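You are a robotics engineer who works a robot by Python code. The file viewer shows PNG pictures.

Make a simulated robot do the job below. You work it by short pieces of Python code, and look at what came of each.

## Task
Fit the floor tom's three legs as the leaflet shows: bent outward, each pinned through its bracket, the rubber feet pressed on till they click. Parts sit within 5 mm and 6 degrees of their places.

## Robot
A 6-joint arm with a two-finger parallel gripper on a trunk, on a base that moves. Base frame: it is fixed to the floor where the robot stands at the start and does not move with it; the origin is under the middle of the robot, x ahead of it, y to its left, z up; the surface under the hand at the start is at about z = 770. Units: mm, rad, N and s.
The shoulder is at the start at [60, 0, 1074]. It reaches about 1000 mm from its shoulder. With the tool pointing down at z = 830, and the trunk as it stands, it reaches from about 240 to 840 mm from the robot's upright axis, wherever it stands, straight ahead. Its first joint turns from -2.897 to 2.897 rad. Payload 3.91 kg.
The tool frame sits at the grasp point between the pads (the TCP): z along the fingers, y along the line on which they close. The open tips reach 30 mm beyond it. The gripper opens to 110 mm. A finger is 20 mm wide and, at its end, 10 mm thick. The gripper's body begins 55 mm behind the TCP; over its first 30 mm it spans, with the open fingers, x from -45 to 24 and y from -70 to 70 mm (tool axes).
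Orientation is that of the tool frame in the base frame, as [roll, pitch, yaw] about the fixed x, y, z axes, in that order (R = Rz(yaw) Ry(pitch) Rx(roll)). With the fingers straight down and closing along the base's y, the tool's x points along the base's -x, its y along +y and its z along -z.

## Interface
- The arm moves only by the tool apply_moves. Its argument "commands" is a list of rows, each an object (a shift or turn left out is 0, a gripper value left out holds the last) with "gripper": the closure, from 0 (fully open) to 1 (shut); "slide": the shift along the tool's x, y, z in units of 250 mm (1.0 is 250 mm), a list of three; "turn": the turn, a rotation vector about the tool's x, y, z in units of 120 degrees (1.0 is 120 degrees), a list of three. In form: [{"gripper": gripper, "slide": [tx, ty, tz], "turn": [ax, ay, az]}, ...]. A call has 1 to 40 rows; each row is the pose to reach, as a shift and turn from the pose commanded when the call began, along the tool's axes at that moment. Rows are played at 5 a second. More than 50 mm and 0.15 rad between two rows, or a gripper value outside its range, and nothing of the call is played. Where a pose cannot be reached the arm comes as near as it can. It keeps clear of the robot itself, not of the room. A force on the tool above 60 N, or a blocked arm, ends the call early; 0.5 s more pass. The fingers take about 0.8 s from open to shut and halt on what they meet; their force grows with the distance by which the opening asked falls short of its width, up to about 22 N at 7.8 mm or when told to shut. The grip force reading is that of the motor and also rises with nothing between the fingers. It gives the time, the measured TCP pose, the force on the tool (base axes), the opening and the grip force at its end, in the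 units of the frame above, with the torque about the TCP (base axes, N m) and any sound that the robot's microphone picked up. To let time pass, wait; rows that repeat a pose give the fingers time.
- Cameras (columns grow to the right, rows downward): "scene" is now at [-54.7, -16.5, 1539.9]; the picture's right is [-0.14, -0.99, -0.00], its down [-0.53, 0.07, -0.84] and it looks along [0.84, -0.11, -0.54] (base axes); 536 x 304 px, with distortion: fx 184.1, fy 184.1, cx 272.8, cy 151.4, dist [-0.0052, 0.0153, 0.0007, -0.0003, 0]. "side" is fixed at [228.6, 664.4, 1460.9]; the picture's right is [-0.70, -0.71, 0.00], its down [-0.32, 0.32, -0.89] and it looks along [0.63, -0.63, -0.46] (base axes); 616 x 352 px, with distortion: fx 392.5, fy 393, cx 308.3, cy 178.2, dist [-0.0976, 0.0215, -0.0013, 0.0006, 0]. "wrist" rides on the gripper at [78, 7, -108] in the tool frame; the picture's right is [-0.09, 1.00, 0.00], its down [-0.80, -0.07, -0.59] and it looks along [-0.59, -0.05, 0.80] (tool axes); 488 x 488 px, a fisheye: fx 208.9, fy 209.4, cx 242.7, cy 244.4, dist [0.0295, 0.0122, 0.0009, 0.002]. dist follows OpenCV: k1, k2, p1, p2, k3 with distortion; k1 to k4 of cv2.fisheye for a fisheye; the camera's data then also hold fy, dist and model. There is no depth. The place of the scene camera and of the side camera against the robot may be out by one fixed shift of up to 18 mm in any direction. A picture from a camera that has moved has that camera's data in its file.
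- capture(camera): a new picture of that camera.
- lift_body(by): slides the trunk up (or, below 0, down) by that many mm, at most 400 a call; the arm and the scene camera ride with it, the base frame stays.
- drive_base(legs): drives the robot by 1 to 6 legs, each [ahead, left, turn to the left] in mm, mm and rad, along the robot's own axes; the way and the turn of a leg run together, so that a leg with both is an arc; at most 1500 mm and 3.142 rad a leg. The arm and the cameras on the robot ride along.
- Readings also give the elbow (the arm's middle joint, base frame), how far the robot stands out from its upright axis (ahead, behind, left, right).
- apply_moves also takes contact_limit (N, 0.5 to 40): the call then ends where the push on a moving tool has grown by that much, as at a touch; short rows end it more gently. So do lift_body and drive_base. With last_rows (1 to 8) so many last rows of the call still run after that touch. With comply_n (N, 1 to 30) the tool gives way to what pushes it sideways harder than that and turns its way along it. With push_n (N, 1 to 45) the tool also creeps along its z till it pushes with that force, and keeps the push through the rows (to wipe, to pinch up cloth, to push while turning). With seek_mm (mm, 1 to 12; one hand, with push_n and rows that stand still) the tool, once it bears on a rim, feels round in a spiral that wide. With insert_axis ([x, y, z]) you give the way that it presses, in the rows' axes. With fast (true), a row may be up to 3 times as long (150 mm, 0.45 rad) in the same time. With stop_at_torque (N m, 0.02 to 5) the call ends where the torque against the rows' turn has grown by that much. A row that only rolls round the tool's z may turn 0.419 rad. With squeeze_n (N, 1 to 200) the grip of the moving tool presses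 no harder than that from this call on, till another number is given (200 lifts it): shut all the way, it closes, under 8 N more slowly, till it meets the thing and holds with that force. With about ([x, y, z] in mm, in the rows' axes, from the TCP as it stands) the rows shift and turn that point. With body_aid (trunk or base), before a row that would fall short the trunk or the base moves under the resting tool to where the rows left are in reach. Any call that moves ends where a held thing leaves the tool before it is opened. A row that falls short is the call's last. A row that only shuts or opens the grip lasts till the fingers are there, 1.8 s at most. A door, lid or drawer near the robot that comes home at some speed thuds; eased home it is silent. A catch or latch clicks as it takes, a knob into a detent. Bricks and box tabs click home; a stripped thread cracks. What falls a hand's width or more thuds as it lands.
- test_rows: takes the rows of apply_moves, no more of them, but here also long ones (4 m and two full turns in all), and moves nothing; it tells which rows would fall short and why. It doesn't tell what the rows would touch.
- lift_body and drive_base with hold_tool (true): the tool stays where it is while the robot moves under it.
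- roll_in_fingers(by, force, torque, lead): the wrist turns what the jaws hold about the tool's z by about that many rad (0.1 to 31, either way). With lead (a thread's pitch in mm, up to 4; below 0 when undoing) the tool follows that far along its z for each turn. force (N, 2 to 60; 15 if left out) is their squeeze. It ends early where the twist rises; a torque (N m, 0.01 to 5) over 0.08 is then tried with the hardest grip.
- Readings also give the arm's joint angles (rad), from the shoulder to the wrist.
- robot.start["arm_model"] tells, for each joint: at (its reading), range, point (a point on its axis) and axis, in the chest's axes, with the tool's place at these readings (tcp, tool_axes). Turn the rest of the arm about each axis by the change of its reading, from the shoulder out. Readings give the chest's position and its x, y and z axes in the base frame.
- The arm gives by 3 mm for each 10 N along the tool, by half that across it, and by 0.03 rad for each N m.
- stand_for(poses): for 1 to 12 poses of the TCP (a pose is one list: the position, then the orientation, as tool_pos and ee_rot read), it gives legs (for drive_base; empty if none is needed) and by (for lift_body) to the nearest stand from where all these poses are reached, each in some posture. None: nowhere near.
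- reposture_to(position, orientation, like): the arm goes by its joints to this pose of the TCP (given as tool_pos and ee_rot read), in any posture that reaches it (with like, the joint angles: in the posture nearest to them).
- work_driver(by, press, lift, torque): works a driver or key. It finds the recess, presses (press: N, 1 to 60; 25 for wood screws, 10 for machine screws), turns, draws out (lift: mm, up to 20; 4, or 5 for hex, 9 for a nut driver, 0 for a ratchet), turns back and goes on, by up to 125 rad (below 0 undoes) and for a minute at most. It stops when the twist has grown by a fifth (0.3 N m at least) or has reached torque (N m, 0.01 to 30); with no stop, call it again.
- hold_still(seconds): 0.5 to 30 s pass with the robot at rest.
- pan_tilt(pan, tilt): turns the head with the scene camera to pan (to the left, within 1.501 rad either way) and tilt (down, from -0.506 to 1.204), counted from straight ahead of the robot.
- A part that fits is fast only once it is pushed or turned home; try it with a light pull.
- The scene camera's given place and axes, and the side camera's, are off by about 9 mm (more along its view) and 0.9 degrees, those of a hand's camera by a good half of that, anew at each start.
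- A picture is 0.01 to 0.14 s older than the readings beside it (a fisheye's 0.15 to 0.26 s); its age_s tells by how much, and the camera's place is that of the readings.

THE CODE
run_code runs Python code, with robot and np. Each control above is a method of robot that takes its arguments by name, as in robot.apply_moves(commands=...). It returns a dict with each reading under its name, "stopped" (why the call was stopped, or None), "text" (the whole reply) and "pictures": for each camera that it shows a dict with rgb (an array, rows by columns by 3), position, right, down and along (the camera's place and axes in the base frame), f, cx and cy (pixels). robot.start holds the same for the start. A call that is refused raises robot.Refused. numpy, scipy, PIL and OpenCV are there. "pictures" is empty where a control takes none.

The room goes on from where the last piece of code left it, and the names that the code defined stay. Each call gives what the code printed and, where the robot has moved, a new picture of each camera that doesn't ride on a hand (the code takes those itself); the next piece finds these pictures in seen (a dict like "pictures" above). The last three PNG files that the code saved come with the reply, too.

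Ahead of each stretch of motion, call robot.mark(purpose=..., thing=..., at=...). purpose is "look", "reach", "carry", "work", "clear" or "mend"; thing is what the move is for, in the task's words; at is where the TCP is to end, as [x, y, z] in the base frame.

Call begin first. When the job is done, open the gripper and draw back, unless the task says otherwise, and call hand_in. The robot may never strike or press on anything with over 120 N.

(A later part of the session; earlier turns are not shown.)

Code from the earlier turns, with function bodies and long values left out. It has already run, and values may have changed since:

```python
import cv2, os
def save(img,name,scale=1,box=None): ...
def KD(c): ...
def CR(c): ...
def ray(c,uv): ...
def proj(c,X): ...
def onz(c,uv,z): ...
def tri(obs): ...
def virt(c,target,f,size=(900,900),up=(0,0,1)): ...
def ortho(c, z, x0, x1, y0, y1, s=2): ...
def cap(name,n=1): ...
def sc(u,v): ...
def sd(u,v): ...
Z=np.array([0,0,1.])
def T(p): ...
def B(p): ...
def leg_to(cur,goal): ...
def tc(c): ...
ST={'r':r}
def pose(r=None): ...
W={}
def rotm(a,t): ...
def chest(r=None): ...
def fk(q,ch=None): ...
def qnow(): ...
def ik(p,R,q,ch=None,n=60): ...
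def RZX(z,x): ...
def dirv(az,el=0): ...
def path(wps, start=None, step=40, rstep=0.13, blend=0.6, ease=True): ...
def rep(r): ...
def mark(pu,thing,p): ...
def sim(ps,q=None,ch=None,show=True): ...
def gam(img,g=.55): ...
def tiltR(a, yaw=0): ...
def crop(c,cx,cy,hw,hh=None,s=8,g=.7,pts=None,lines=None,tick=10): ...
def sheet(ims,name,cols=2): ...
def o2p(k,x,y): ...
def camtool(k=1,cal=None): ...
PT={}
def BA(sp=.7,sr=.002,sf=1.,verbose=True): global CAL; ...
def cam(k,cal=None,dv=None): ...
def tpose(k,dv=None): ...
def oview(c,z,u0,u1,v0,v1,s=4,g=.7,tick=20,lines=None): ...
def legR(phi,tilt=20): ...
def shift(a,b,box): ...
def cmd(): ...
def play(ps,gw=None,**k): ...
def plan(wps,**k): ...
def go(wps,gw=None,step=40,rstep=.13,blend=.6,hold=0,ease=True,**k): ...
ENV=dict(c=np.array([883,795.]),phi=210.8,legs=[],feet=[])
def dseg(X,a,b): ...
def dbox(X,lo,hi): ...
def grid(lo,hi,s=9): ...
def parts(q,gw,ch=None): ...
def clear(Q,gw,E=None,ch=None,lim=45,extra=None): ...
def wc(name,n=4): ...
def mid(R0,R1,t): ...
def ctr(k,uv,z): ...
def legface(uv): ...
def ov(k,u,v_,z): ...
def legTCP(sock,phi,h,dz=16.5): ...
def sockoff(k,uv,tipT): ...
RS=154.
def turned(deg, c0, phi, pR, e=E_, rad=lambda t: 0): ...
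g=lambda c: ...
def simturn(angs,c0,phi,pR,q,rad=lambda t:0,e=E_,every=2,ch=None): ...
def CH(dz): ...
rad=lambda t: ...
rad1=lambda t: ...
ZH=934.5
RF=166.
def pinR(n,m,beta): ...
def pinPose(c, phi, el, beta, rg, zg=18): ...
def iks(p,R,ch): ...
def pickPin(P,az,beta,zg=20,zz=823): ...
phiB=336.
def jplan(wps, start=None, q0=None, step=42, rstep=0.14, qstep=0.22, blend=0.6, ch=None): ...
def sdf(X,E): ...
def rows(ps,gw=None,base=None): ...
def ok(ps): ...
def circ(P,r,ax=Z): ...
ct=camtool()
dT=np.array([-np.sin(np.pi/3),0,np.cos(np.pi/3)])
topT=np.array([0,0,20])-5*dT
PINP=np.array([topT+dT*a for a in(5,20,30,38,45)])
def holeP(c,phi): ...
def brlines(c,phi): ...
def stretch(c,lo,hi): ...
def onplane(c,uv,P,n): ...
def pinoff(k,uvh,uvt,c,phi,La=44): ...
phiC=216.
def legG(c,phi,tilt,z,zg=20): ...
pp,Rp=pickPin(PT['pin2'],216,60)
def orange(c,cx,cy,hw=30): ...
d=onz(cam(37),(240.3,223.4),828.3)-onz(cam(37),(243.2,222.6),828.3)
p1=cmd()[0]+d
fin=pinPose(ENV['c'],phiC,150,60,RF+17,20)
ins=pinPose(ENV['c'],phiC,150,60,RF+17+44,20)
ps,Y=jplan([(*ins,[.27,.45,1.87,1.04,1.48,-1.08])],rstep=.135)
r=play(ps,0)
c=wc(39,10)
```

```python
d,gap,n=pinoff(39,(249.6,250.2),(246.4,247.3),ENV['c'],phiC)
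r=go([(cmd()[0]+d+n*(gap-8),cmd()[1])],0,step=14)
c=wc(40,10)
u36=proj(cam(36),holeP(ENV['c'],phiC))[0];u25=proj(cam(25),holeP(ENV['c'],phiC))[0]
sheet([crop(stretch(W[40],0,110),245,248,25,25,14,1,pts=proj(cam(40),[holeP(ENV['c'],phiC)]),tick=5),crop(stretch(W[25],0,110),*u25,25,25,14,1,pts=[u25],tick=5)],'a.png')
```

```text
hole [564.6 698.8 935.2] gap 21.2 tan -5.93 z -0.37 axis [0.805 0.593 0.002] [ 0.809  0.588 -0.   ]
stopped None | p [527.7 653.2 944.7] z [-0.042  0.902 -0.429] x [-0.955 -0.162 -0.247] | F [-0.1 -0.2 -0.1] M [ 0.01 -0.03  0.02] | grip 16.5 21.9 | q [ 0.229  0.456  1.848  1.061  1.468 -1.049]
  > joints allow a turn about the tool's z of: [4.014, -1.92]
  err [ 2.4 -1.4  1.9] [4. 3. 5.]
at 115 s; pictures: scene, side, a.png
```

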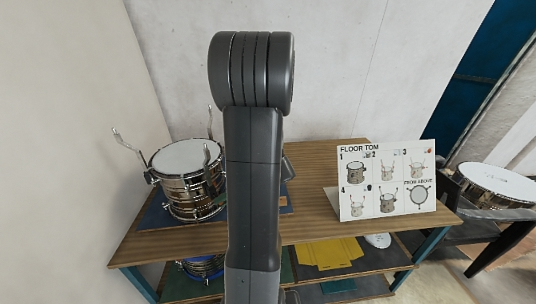

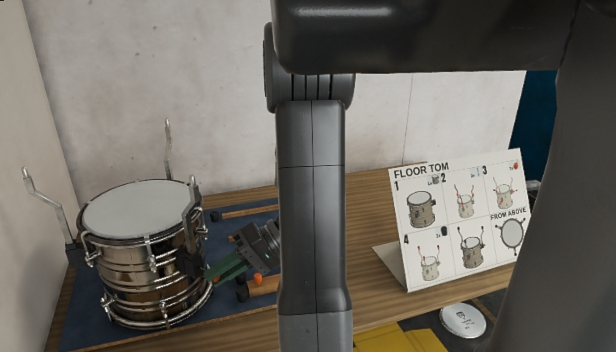

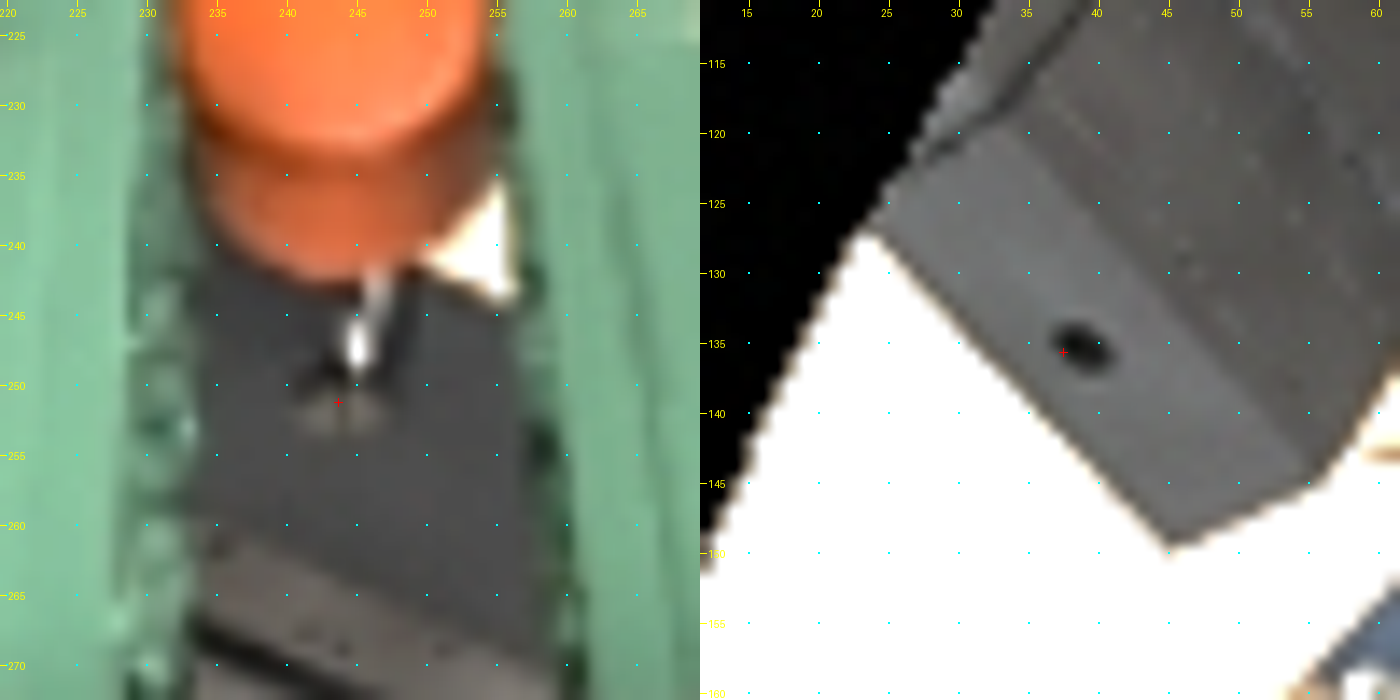

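```python
d,gap,n=pinoff(40,(243.8,250.8),(246.4,247.3),ENV['c'],phiC)
for a,b in((39,40),(29,30),(22,23),(11,12),(25,26),(36,37)):
    print('cmd',W[b]['cmd'][0]-W[a]['cmd'][0],'fk',fk(W[b]['q'],CH(-128))[0]-fk(W[a]['q'],CH(-128))[0],'read',W[b]['tp']-W[a]['tp'],'cam',W[b]['position']-W[a]['position'],'chest',W[b]['ch'][0]-W[a]['ch'][0])
print(tri([(cam(25),(38.7,135.3)),(cam(39),(249.6,250.2)),(cam(40),(243.8,250.8))]),holeP(ENV['c'],phiC))
sheet([crop(W[k],100,300,50,50,6,pts=proj(cam(k),[PT['pin1'],PT['footF'],PT['pin2']-22*Z])) for k in(39,40)],'a.png')
```

```text
hole [566.4 696.3 934.4] gap 7.5 tan 1.72 z -2.4 axis [0.806 0.591 0.   ] [ 0.809  0.588 -0.   ]
cmd [ 7.174 12.538 -0.366] fk [ 7.758 12.014  0.4  ] read [ 8.092 11.837  1.2  ] cam [ 8.982 11.597  1.5  ] chest [0.09  0.043 0.   ]
cmd [-14.227   5.38    2.489] fk [-13.158   6.245   3.192] read [-14.313   7.244   5.5  ] cam [-13.843   6.027   3.5  ] chest [-0.043  0.09   0.   ]
cmd [  0.394  -9.558 -37.   ] fk [ -0.273  -8.507 -36.32 ] read [  0.822  -8.693 -37.   ] cam [  0.779  -8.602 -35.8  ] chest [0.09  0.043 0.   ]
cmd [  7.242   5.296 -37.   ] fk [  6.759   7.489 -35.567] read [  4.822   9.169 -36.4  ] cam [  6.684   8.285 -35.3  ] chest [0. 0. 0.]
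cmd [ 17.916  13.026 -47.   ] fk [ 16.901  12.348 -46.734] read [ 16.695  12.616 -47.2  ] cam [ 16.196  12.268 -46.8  ] chest [ 0.267 -0.094  0.   ]
cmd [ 17.816  13.326 -47.   ] fk [ 19.315  11.275 -47.678] read [ 18.296   9.724 -47.1  ] cam [ 19.117  10.559 -47.4  ] chest [ 0.133 -0.047  0.   ]
(array([568.311, 701.304, 933.36 ]), [0.9305822341442396, 1.9025526200870289, 1.422937479471481]) [566.703 695.928 934.5  ]
at 115 s; pictures: a.png
```

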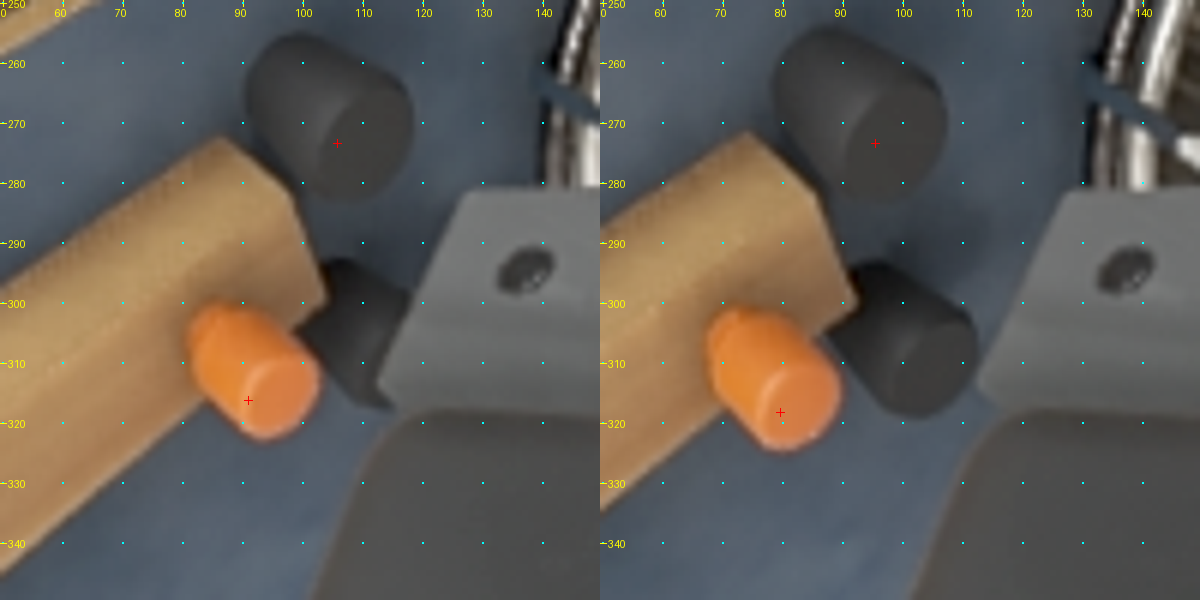

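```python
RF=163.
d,gap,n=pinoff(40,(243.8,250.8),(246.4,247.3),ENV['c'],phiC)
r=go([(cmd()[0]+d+n*5,cmd()[1])],0,step=8)
c=wc(41,10)
sheet([crop(stretch(W[k],0,110),245,248,25,25,14,1,tick=5) for k in(40,41)],'a.png')
```

```text
hole [568.3 698.9 933.7] gap 10.5 tan 0.74 z -3.09 axis [0.806 0.591 0.   ] [ 0.809  0.588 -0.   ]
stopped None | p [532.6 656.6 940.6] z [-0.042  0.902 -0.429] x [-0.955 -0.162 -0.247] | F [ 0.9  0.4 -0.2] M [ 0.03 -0.01 -0.01] | grip 16.5 21.6 | q [ 0.22   0.469  1.841  1.068  1.459 -1.052]
  > joints allow a turn about the tool's z of: [4.014, -1.92]
  err [ 2.9 -0.4  0.9] [4. 3. 5.]
at 116 s; pictures: scene, side, a.png
```

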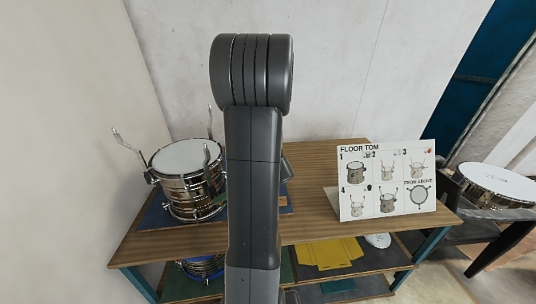

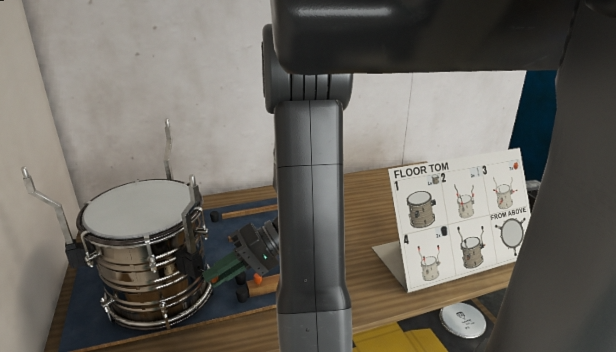

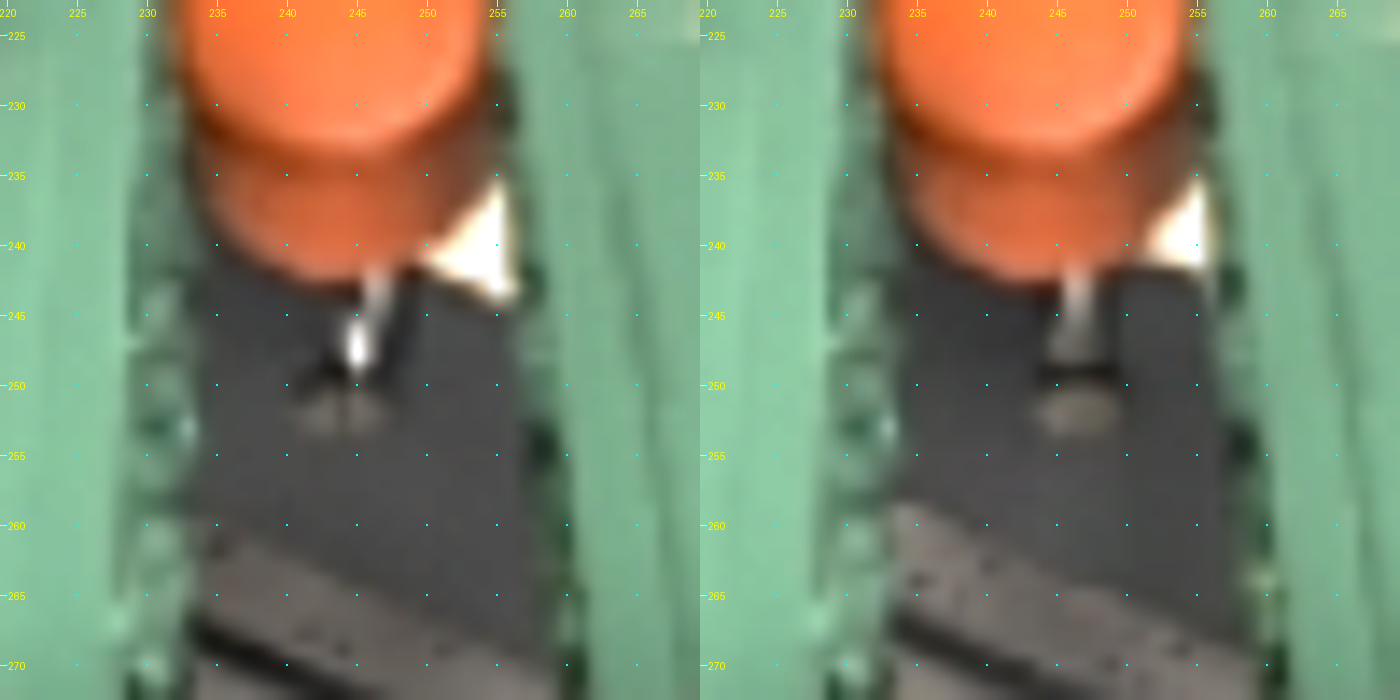

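```python
d,gap,n=pinoff(41,(246.5,250.9),(246.4,247.4),ENV['c'],phiC)
p,R=cmd(); p1=p+.9*d+2*n
mark('work','pin',p1+28*n); S41=tc(cap('side',4))
ps=[(p1+n*a,R) for a in np.linspace(0,33,12)]
r=play(ps,0,contact_limit=8); adv=(fk(qnow(),CH(-128))[0]-fk(W[41]['q'],CH(-128))[0])@n; print('advance',(pose()[0]-W[41]['tp'])@n,adv)
c=wc(42,6); S42=tc(cap('side',4)); print(shift(g(S41),g(S42),(85,180,180,320)))
sheet([crop(stretch(W[k],0,120),245,240,35,35,10,1,tick=5) for k in(41,42)],'a.png')
```

```text
hole [568.9 698.  933.2] gap 4.8 tan 1.52 z 0.58 axis [ 0.806  0.592 -0.   ] [ 0.809  0.588 -0.   ]
stopped stopped in row 4: the force on the tool changed by as much as was asked; the commanded pose now lies on the row's line, as far along as the tool got | p [538.3 658.9 942.1] z [-0.04   0.902 -0.429] x [-0.955 -0.16  -0.249] | F [ 0.4 -0.3  0.9] M [ 0.03 -0.09 -0.06] | grip 16.5 21.7 | q [ 0.215  0.473  1.831  1.073  1.457 -1.045]
  > joints allow a turn about the tool's z of: [4.014, -1.92]
  > stopped in row 4: the force on the tool changed by as much as was asked; the commanded pose now lies on the row's line, as far along as the tool got
  err [-20.6 -17.5   1.9] [4. 1. 3.]
advance 5.94318427849249 4.40554155457051
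(array([-0.027,  0.01 ], dtype=float32), 1.0)
at 117 s; pictures: scene, side, a.png
```

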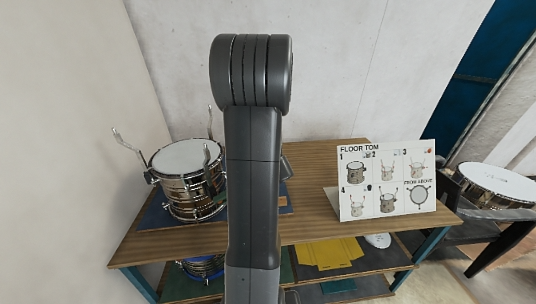

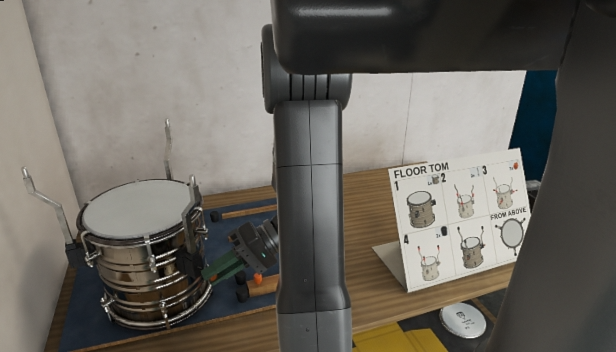

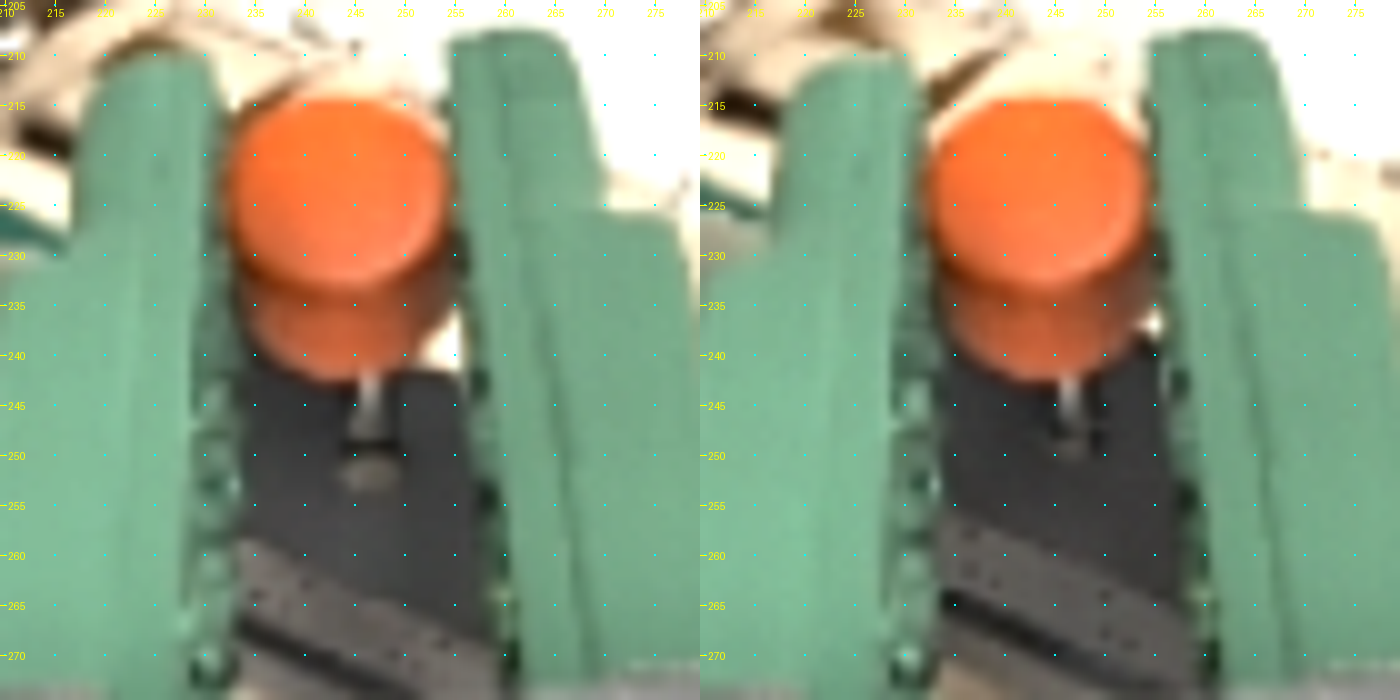

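```python
ST['cmd']=(p1+n*3.3,R)
d=onplane(cam(42),(246.8,247.7),holeP(ENV['c'],phiC),n)-onplane(cam(42),(246.4,246.0),holeP(ENV['c'],phiC),n); print(d,np.linalg.norm(d))
p,R=cmd(); p1=p+d-.8*n
ps=[(p1,R),(p1+.5*n,R)]+[(p1+n*a,R) for a in np.linspace(3,30,10)]
r=play(ps,0,contact_limit=8); adv=(fk(qnow(),CH(-128))[0]-fk(W[42]['q'],CH(-128))[0])@n; print('advance',(pose()[0]-W[42]['tp'])@n,adv)
c=wc(43,6); S43=tc(cap('side',4)); print(shift(g(S41),g(S43),(85,180,180,320)))
sheet([crop(stretch(W[k],0,120),245,240,35,35,10,1,tick=5) for k in(42,43)],'a.png')
```

```text
[ 0.809 -1.114  1.088] 1.754546647889384
stopped stopped in row 12: the force on the tool changed by as much as was asked; the commanded pose now lies on the row's line, as far along as the tool got | p [554.7 670.6 941.8] z [-0.042  0.902 -0.429] x [-0.955 -0.162 -0.247] | F [-2.3 -2.9  0.7] M [-0.02  0.02  0.02] | grip 16.3 22.3 | q [ 0.171  0.494  1.787  1.094  1.44  -1.009]
  > joints allow a turn about the tool's z of: [4.014, -1.92]
  > stopped in row 12: the force on the tool changed by as much as was asked; the commanded pose now lies on the row's line, as far along as the tool got
  err [-4.5 -4.4  0.5] [4. 3. 5.]
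advance 20.204596999745263 23.0172043021826
(array([-0.018,  0.001], dtype=float32), 0.999)
at 120 s; pictures: scene, side, a.png
```

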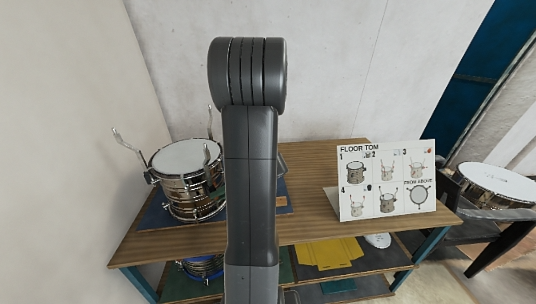

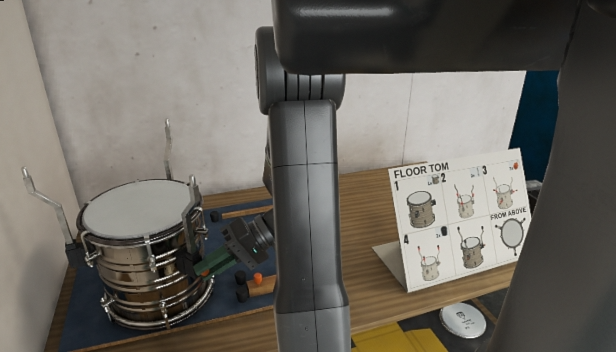

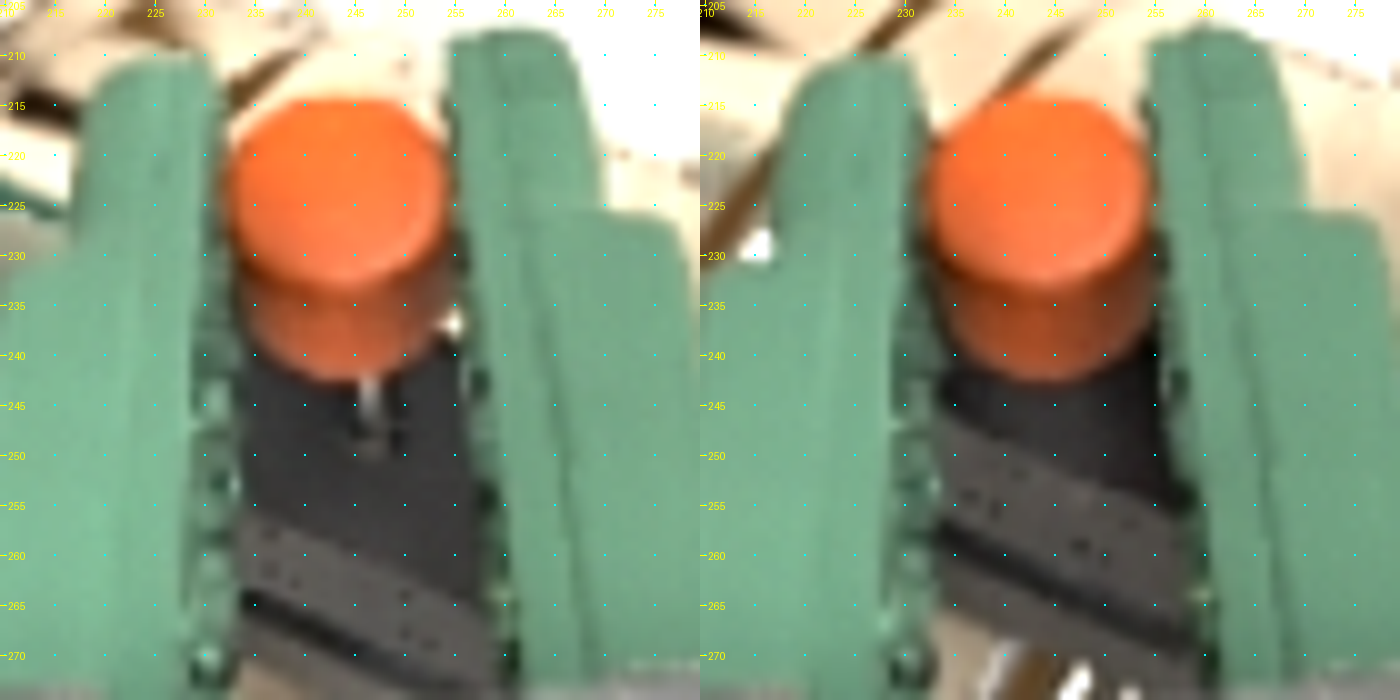

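```python
ST['cmd']=(p1+n*24.8+[1.5,0,.5],R)
_sdf2=sdf
ENV['inpins']='BC'
def sdf(X,E):
    o=_sdf2(X,E)
    for n_,a in zip('ABC',(0,-120,120)):
        if n_ in E['inpins']: c=np.r_[E['c'],ZH]; o['head'+n_]=dseg(X,c+168*dirv(E['phi']+a),c+181*dirv(E['phi']+a))-9
    return o
p,R=cmd()
lg=legG(ENV['c']+[1,1.5],phiC,45,1012); ql=np.array([-0.884,0.273,1.879,-0.785,1.326,2.157])
pre=(lg[0]-45*dirv(phiC+90)+15*Z,lg[1])
qa=ik(p-50*R[:,2],R,qnow())[0]; qb=ik(*pre,ql)[0]; print(qa,qb)
for via in([],[[-.25,.02,2.0,.15,1.2,.5]],[[-.25,.05,1.6,.15,1.3,.5]],[[0,.05,1.9,.5,1.35,0],[-.65,.05,1.85,-.3,1.3,1.3]]):
    ps,Y=jplan([qa]+via+[(*pre,qb)],rstep=.14); print(len(ps)); clear(Y[3:],40); print(np.array([p for p,R in ps]).round()[::4].tolist()); ok(ps)
```

```text
[ 0.276  0.473  1.733  1.027  1.543 -0.982] [-1.     0.276  1.821 -0.729  1.434  2.19 ]
25
  clear: wrist-legC -51@11, fore-legC -44@8, flange-legC -30@12, body-legC -7@9, body-drum -7@16, body-lug -3@17, fing-legC 0@18, body-brC 3@11, fing-drum 3@21, fing-lug 8@20, fing-headC 9@15, fing-brC 12@17, body-headC 12@9, wrist-drum 30@11, cam-legC 31@9, flange-drum 34@14, flange-lug 41@15, wrist-lug 44@9
[[558.0, 657.0, 949.0], [520.0, 646.0, 944.0], [491.0, 649.0, 933.0], [487.0, 646.0, 938.0], [507.0, 658.0, 961.0], [533.0, 699.0, 1001.0], [543.0, 752.0, 1041.0]]
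25 rows: every row is in reach
22
  clear: wrist-legC -12@12, body-legC -7@13, flange-legC 1@12, fing-drum 3@18, fing-legC 5@16, fing-lug 9@18, body-lug 19@15, body-drum 21@14, fing-brC 25@15, fing-headC 28@14, fore-legC 33@5
[[557.0, 658.0, 949.0], [506.0, 637.0, 953.0], [463.0, 621.0, 953.0], [469.0, 611.0, 969.0], [515.0, 659.0, 999.0], [542.0, 742.0, 1037.0]]
22 rows: every row is in reach
20
  clear: flange-legC -30@10, body-legC -8@5, fing-legC -7@10, wrist-legC 0@10, fing-drum 3@15, fing-lug 9@16, fing-headC 32@0, fing-brC 34@0, cam-legC 37@9, body-drum 37@14, body-lug 45@13
[[558.0, 657.0, 949.0], [550.0, 632.0, 984.0], [566.0, 632.0, 1052.0], [561.0, 660.0, 1056.0], [550.0, 712.0, 1039.0]]
20 rows: every row is in reach
21
  clear: body-legC -8@10, fing-legC 0@14, wrist-legC 1@10, flange-legC 2@11, fing-drum 3@17, fing-lug 9@17, fore-legC 38@7, body-drum 38@15, fing-headC 41@0, body-lug 42@14, fing-brC 44@13
[[557.0, 658.0, 949.0], [503.0, 632.0, 975.0], [465.0, 617.0, 988.0], [493.0, 630.0, 1007.0], [530.0, 686.0, 1035.0], [543.0, 752.0, 1041.0]]
21 rows: every row is in reach
at 120 s; pictures: scene, side
```

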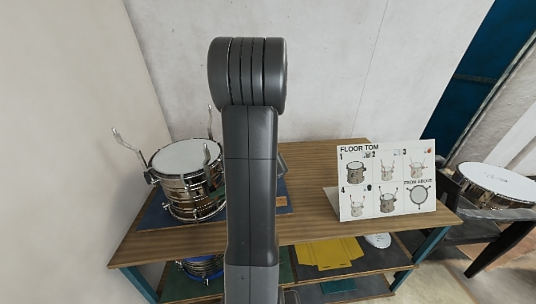

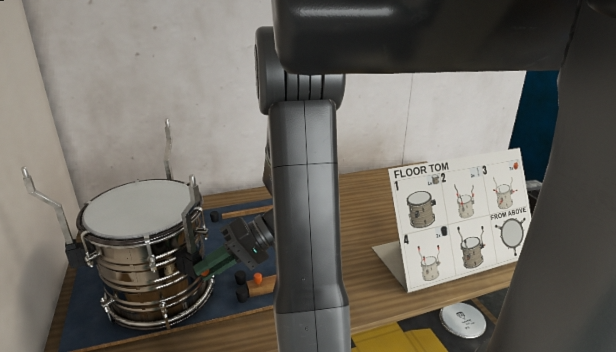

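```python
import time
BODY2=np.array([(x,y,z) for x,yy in((24,70),(-5,70),(-30,70),(-45,60)) for y in np.linspace(-yy,yy,8) for z in(-55,-78,-100)])
def dists(q,gw,E,ch,extra=None):
    p,R,pts,ax=fk(q,ch); L=lambda a,b,n=8:np.linspace(a,b,n)
    f=np.array([(x,s*(gw/2+6),z) for x in(-5,5) for s in(-1,1) for z in(-40,-20,-5,10,25)])
    G=[(L(pts[2],pts[3],2),80),(L(pts[3],pts[4]+65*ax[4]),45),(L(pts[4],pts[4]+50*R[:,2],3),52),(L(p-135*R[:,2],p-110*R[:,2],2),38),(p+BODY2@R.T,3),(p+np.array([[92,5,-124.],[70,5,-124]])@R.T,24),(p+f@R.T,8)]
    if extra is not None:G.append((p+extra[0]@R.T,extra[1]))
    X=np.concatenate([g_[0] for g_ in G]); D=np.min(list(sdf(X,E).values()),0); o=[];i=0
    for g_,rad in G: o.append(D[i:i+len(g_)].min()-rad); i+=len(g_)
    return np.array(o),p,R
def optpath(qs,gw,E=None,ch=None,margin=32,N=14,extra=None,umin=440,q2min=.03,it=25):
    E=E or ENV; ch=ch or chest(); qs=np.array(qs); t=np.linspace(0,1,len(qs)); Q=np.array([np.interp(np.linspace(0,1,N),t,qs[:,k]) for k in range(6)]).T
    d0=dists(Q[0],gw,E,ch,extra)[0];d1=dists(Q[-1],gw,E,ch,extra)[0]
    M=[np.minimum(margin,np.minimum(d0+14*i,d1+14*(N-1-i))) for i in range(N)]
    def feat(i,q):
        d,p,R=dists(q,gw,E,ch,extra); return np.r_[.25*np.maximum(0,M[i]-d),.2*max(0,umin-p[0]),60*max(0,q2min-q[1]),60*max(0,q[4]-1.93),30*max(0,.35-q[4]),60*max(0,q[2]-2.58),60*max(0,.2-q[2])],np.r_[p/60,q*[4,4,4,3,3,2]]
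    for k in range(it):
        A=[];b=[];F=[feat(i,q) for i,q in enumerate(Q)];J=[]
        for i,q in enumerate(Q):
            if i in(0,N-1):J.append(None);continue
            ff=[feat(i,q+2e-3*np.eye(6)[j]) for j in range(6)]; J.append((np.array([(a[0]-F[i][0])/2e-3 for a in ff]).T,np.array([(a[1]-F[i][1])/2e-3 for a in ff]).T))
        def row(co,which):
            a=np.zeros((len(F[0][which]),6*N));v_=0
            for i,c_ in co:
                v_=v_+c_*F[i][which]
                if J[i]:a[:,6*i:6*i+6]=c_*J[i][which]
            A.append(a);b.append(-v_)
        for i in range(1,N-1): row([(i,1)],0); row([(i-1,1.5),(i,-3),(i+1,1.5)],1)
        for i in range(N-1): row([(i,1),(i+1,-1)],1)
        A=np.concatenate(A);b=np.concatenate(b); dq=np.linalg.solve(A.T@A+(8+2*k)*np.eye(6*N),A.T@b).reshape(N,6); Q+=dq*min(.7,.12/max(1e-9,np.abs(dq).max()))
    return Q
t0=time.time()
for via in([[-.25,-.1,2.1,.15,1.2,.5]],[[0,.1,1.3,.6,1.5,0],[-.7,.1,1.25,-.3,1.45,1.3]]):
    Q=optpath([qa]+via+[qb],40,q2min=-.08)
    ps,Y=jplan(list(Q[:-1])+[(*pre,qb)],rstep=.14,blend=.4); clear(Y[3:],40); print(np.array([p for p,R in ps]).round()[::3].tolist(),Y[:,1].min()); ok(ps); print(time.time()-t0)
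    if len(via)==1: best=(ps,Y)
    else: alt=(ps,Y)
```

```text
clear: fing-drum 3@17, fing-lug 9@16, fing-legC 25@15, wrist-legC 29@8, fore-legC 30@5, fing-headC 33@0, body-legC 34@4, body-drum 41@16, body-lug 42@12, fing-brC 43@13, flange-legC 44@10
[[558.0, 657.0, 949.0], [525.0, 632.0, 966.0], [481.0, 637.0, 966.0], [448.0, 649.0, 969.0], [457.0, 679.0, 988.0], [493.0, 712.0, 1010.0], [530.0, 740.0, 1032.0]] 0.006758790462022379
21 rows: every row is in reach
3.188552141189575
  clear: fing-drum 1@14, fing-lug 9@15, fing-legC 24@12, body-legC 32@8, body-drum 43@15
[[558.0, 657.0, 949.0], [582.0, 622.0, 1001.0], [612.0, 633.0, 1059.0], [622.0, 681.0, 1114.0], [605.0, 741.0, 1133.0], [569.0, 769.0, 1090.0], [543.0, 752.0, 1041.0]] 0.18080730948434545
19 rows: every row is in reach
6.352182149887085
at 120 s; pictures: scene, side
```

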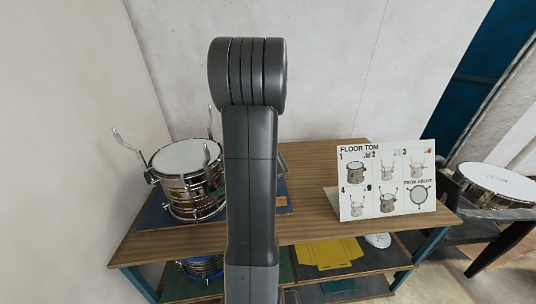

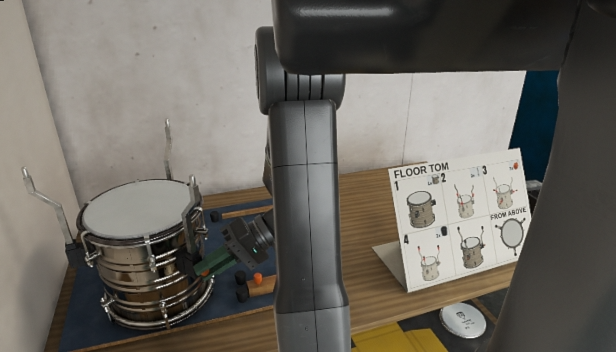

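```python
lg=legG(ENV['c']+[1,1.5],phiC,45,1028)
pre=(lg[0]-38*dirv(phiC+90)+22*Z,lg[1]); qb=ik(*pre,ql)[0]
Q=optpath([qa]+[[0,.1,1.3,.6,1.5,0],[-.7,.1,1.25,-.3,1.45,1.3]]+[qb],36,margin=45)
ps,Y=jplan(list(Q[:-1])+[(*pre,qb)],rstep=.13,blend=.4); clear(Y[3:],36); print(np.array([p for p,R in ps]).round()[::3].tolist())
dm=min(dists(q,36,ENV,chest())[0].min() for q in Y[3:]); print(dm)
assert ok(ps) and dm>10
mark('clear','pin',p-50*R[:,2]); r=play([cmd()],36)
mark('reach','floor tom',lg[0]); r=play(ps,36)
c=wc(44,6); save(c['rgb'],'w.png',2)
sk=np.r_[ENV['c']+[1,1.5],0]+RS*dirv(phiC)
sheet([crop(W[44],235,170,60,110,4,.5,pts=proj(cam(44),[sk+z*Z-6*dirv(phiC+90) for z in(967.5,1000,1028,1056)]+[sk+ZH*Z+a*dirv(phiC) for a in(11.5,33.5)]))],'a.png')
```

```text
clear: fing-drum 13@16, fing-legC 21@16, fing-lug 30@16, body-legC 44@3
[[558.0, 657.0, 949.0], [579.0, 610.0, 1004.0], [609.0, 615.0, 1065.0], [629.0, 660.0, 1117.0], [622.0, 726.0, 1150.0], [584.0, 770.0, 1128.0], [551.0, 752.0, 1072.0]]
12.94412110626947
20 rows: every row is in reach
stopped None | p [556.6 670.5 942. ] z [-0.043  0.902 -0.43 ] x [-0.955 -0.162 -0.246] | F [-1.4  0.4  0.1] M [-0.    0.05  0.03] | grip 36.6 0.1 | q [ 0.169  0.497  1.787  1.096  1.44  -1.007]
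  > mean force: [-1.95, -0.74, 0.81]
  > joints allow a turn about the tool's z of: [4.014, -1.92]
  err [ 0.  -1.4  0.2] [4. 4. 5.]
stopped None | p [ 549.   746.1 1062.3] z [ 0.418 -0.569 -0.708] x [-0.417  0.572 -0.706] | F [-0.2  0.5 -1.4] M [-0.02  0.    0.04] | grip 36.5 0.0 | q [-0.979  0.246  1.785 -0.733  1.468  2.129]
  > joints allow a turn about the tool's z of: [0.873, -5.061]
  err [ 2.2 -0.5 -1.8] [ 2. -1.  3.]
at 126 s; pictures: scene, side, w.png, a.png
```

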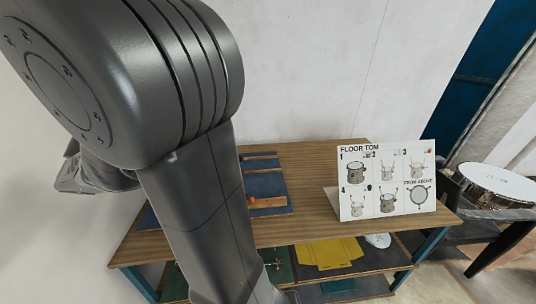

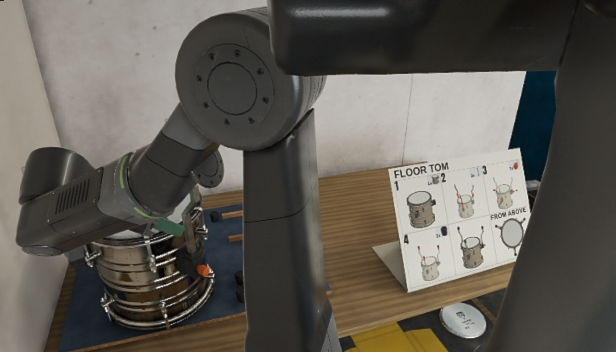

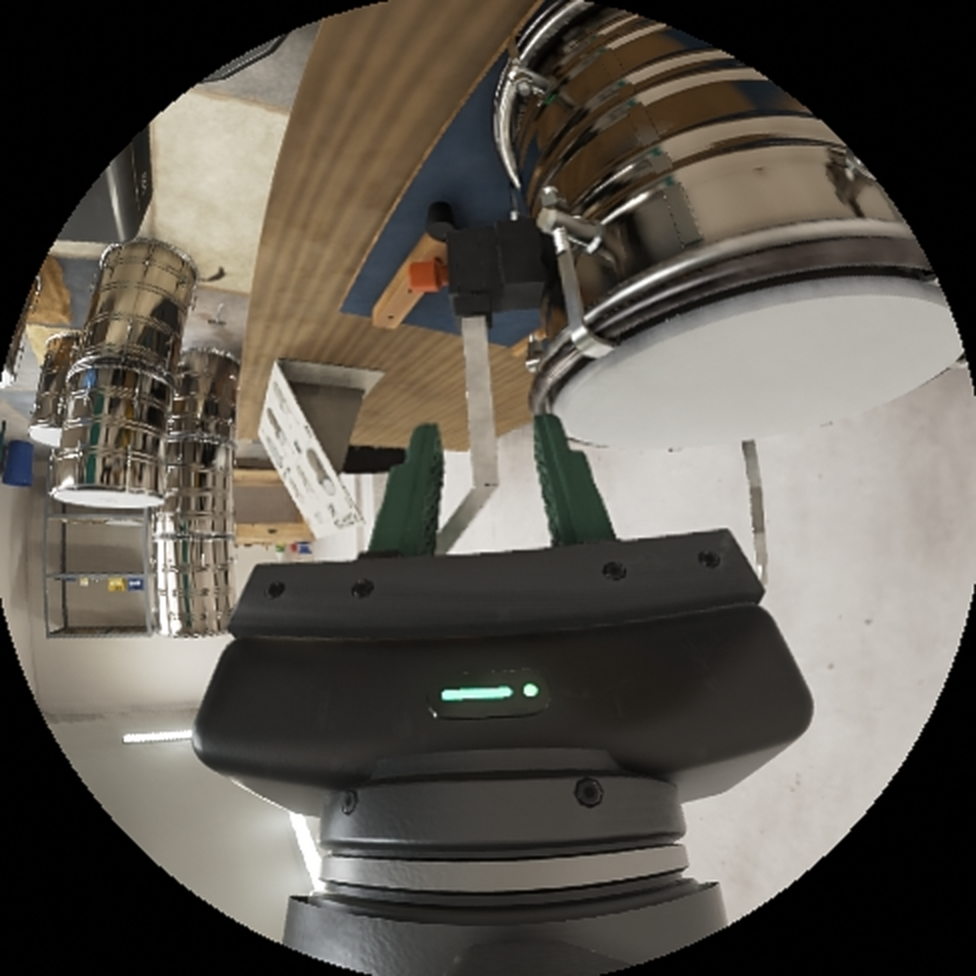

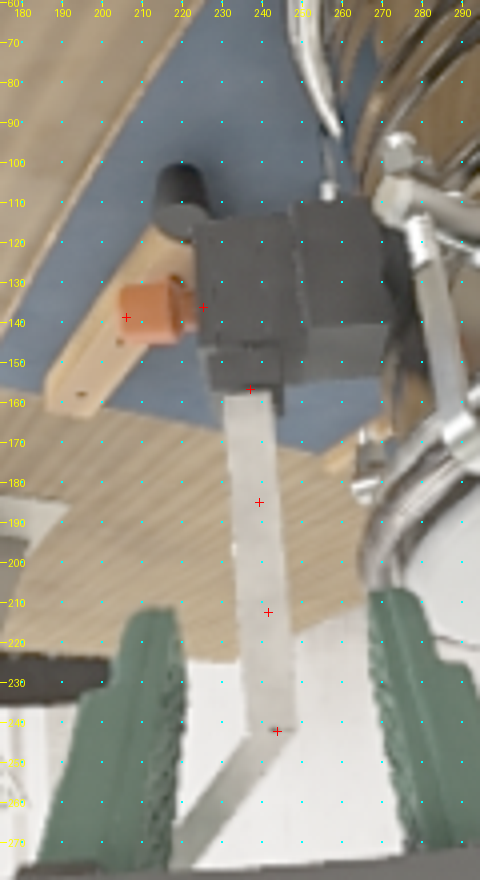

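```python
r=go([(lg[0]+2.2*dirv(phiC),lg[1])],28,step=22)
r=play([cmd()],0)
c=wc(45)
def footPose(c,phi,az,beta,z,zg=18):
    R=pinR(-Z,dirv(az),beta); return np.r_[c[:2],z]+(RS+35)*dirv(phi)-zg*R[:,2],R
C2=np.r_[ENV['c'],0]; CMD2=cmd()
for tot in(96,102):
    c=turned(tot,C2,phiC,CMD2,110)[1]; E=dict(ENV,c=c[:2],phi=96+tot-1.5); print(tot,c,E['phi'])
    for nm,a in(('B',-120),('C',120)):
      for az in(200,220):
        for beta in(-40,45):
          for dz in(-128,40):
            for q in iks(*footPose(c,E['phi']+a,az,beta,1175),CH(dz)):
                if q[4]>0: print(nm,az,beta,dz,q.round(2),end=''); clear(q,45,E,CH(dz),40)
```

```text
stopped None | p [ 568.1  714.  1042.9] z [ 0.416 -0.571 -0.708] x [-0.417  0.572 -0.706] | F [0.1 0.3 0.4] M [ 0.01 -0.03 -0.02] | grip 28.6 0.0 | q [-0.88   0.248  1.85  -0.777  1.358  2.112]
  > joints allow a turn about the tool's z of: [0.873, -5.061]
  err [ 0.8 -0.6  0.8] [1. 0. 1.]
stopped None | p [ 568.5  714.2 1042.7] z [ 0.419 -0.57  -0.707] x [-0.415  0.572 -0.708] | F [1.4 0.5 0.2] M [ 0.06 -0.1   0.01] | grip 11.7 21.5 | q [-0.88   0.248  1.852 -0.78   1.356  2.115]
  > mean force: [0.46, 0.22, 0.17]
  > joints allow a turn about the tool's z of: [0.873, -5.061]
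  err [ 1.2 -0.4  0.6] [ 1. -3.  2.]
96 [863.597 776.41    0.   ] 190.5
B 200 45 -128 [-0.62  0.86  0.42 -0.21  1.1  -2.86]  clear: fing-legB 18@0, body-wallL 40@0
B 200 45 40 [-0.62  0.88  0.87 -0.31  0.65 -2.71]  clear: fing-legB 18@0, body-wallL 40@0
B 220 45 -128 [-0.54  0.86  0.36  0.13  1.14  2.97]  clear: fing-legB 19@0
B 220 45 40 [-0.53  0.87  0.79  0.18  0.71  2.88]  clear: fing-legB 19@0
C 200 45 -128 [-0.11  0.76  0.53  0.2   1.09  2.87]  clear: fing-legC 17@0
C 200 45 40 [-0.1   0.8   0.9   0.28  0.69  2.74]  clear: fing-legC 17@0
C 220 45 -128 [-0.02  0.85  0.32  0.48  1.34  2.5 ]  clear: fing-legC 17@0
C 220 45 40 [-0.01  0.87  0.73  0.58  0.97  2.26]  clear: fing-legC 17@0
102 [871.738 784.552   0.   ] 196.5
B 200 45 -128 [-0.65  0.85  0.44 -0.23  1.1  -2.83]  clear: fing-legB 18@0, body-wallL 26@0, fore-wallL 35@0
B 200 45 40 [-0.64  0.87  0.89 -0.34  0.65 -2.66]  clear: fing-legB 18@0, body-wallL 26@0
B 220 45 -128 [-0.56  0.84  0.39  0.11  1.13  2.99]  clear: fing-legB 19@0
B 220 45 40 [-0.56  0.87  0.81  0.16  0.69  2.92]  clear: fing-legB 19@0
C 200 45 -128 [-0.14  0.84  0.39  0.17  1.14  2.92]  clear: fing-legC 18@0
C 200 45 40 [-0.13  0.86  0.8   0.24  0.72  2.81]  clear: fing-legC 18@0
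C 220 45 -128 [-0.05  0.94  0.16  0.45  1.39  2.56]  clear: fing-legC 17@0
C 220 45 40 [-0.05  0.92  0.63  0.54  0.99  2.32]  clear: fing-legC 17@0
at 128 s; pictures: scene, side
```

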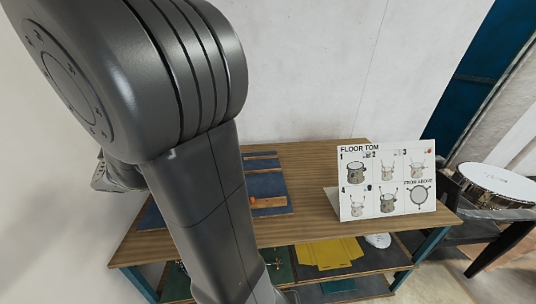

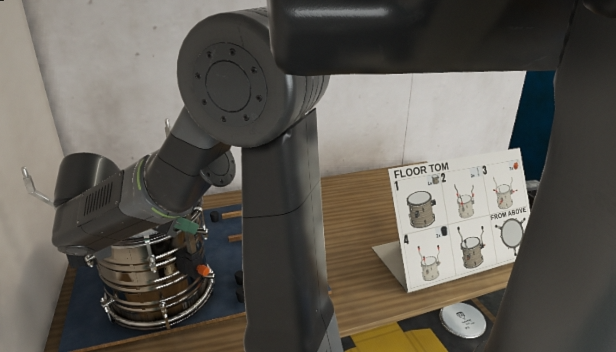

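```python
mark('work','floor tom',turned(97,C2,phiC,CMD2,110)[0][0])
angs=np.cumsum([.6,1.2,1.8]+[2.2]*6+[1.8,1.0,.4])
ps=[turned(a,C2,phiC,CMD2,110)[0] for a in angs]; print(angs[-1])
assert ok([turned(a,C2,phiC,CMD2,110)[0] for a in np.linspace(3,97,34)])
r=play(ps,0)
c=wc(46)
sheet([crop(W[k],330,130,150,130,2,tick=20) for k in(45,46)],'a.png')
```

```text
19.999999999999996
34 rows: every row is in reach
stopped None | p [ 625.6  647.9 1043.1] z [ 0.585 -0.399 -0.706] x [-0.588  0.391 -0.708] | F [-8.8  3.8  1.9] M [-0.17  0.1  -0.11] | grip 11.7 21.8 | q [-0.586  0.168  1.967 -0.963  0.922  1.752]
  > joints allow a turn about the tool's z of: [1.222, -4.712]
  err [-4.2  0.8  1. ] [-6.  2.  1.]
at 131 s; pictures: scene, side, a.png
```

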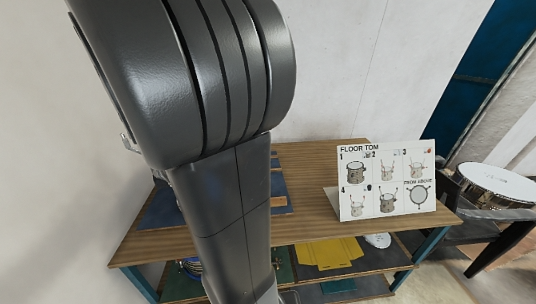

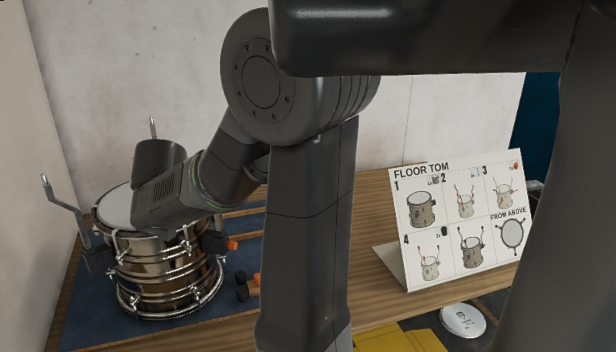

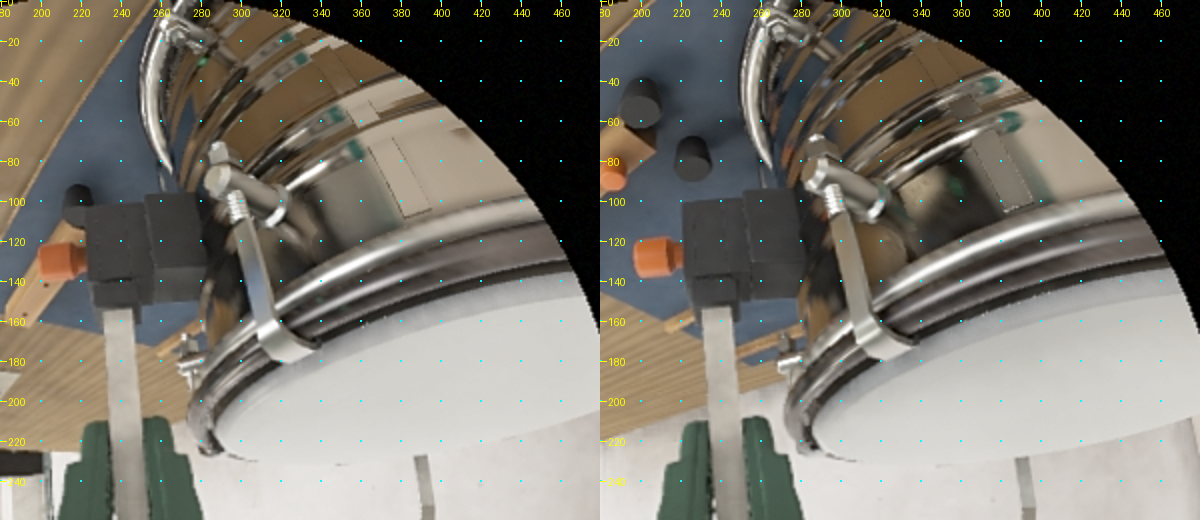

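```python
st=np.array([.6,1.3,2]+[2.5]*28+[1.8,1.0,.4]); angs=20+np.cumsum(st)*77/st.sum()
ps=[turned(a,C2,phiC,CMD2,110)[0] for a in angs]
r=play(ps,0)
c=wc(47); save(c['rgb'],'w.png',2)
sheet([crop(W[k],330,130,150,130,2,tick=20) for k in(45,47)],'a.png')
```

```text
stopped None | p [ 957.9  648.1 1042.9] z [ 0.522  0.476 -0.708] x [-0.513 -0.488 -0.706] | F [-4.4 -7.   3.3] M [-0.2  -0.06  0.04] | grip 11.7 21.7 | q [-0.051  0.81   0.771  0.571  0.986 -0.887]
  > joints allow a turn about the tool's z of: [3.84, -2.094]
  err [-1.7 -6.5  0.8] [-8. -6. -1.]
at 138 s; pictures: scene, side, w.png, a.png
```

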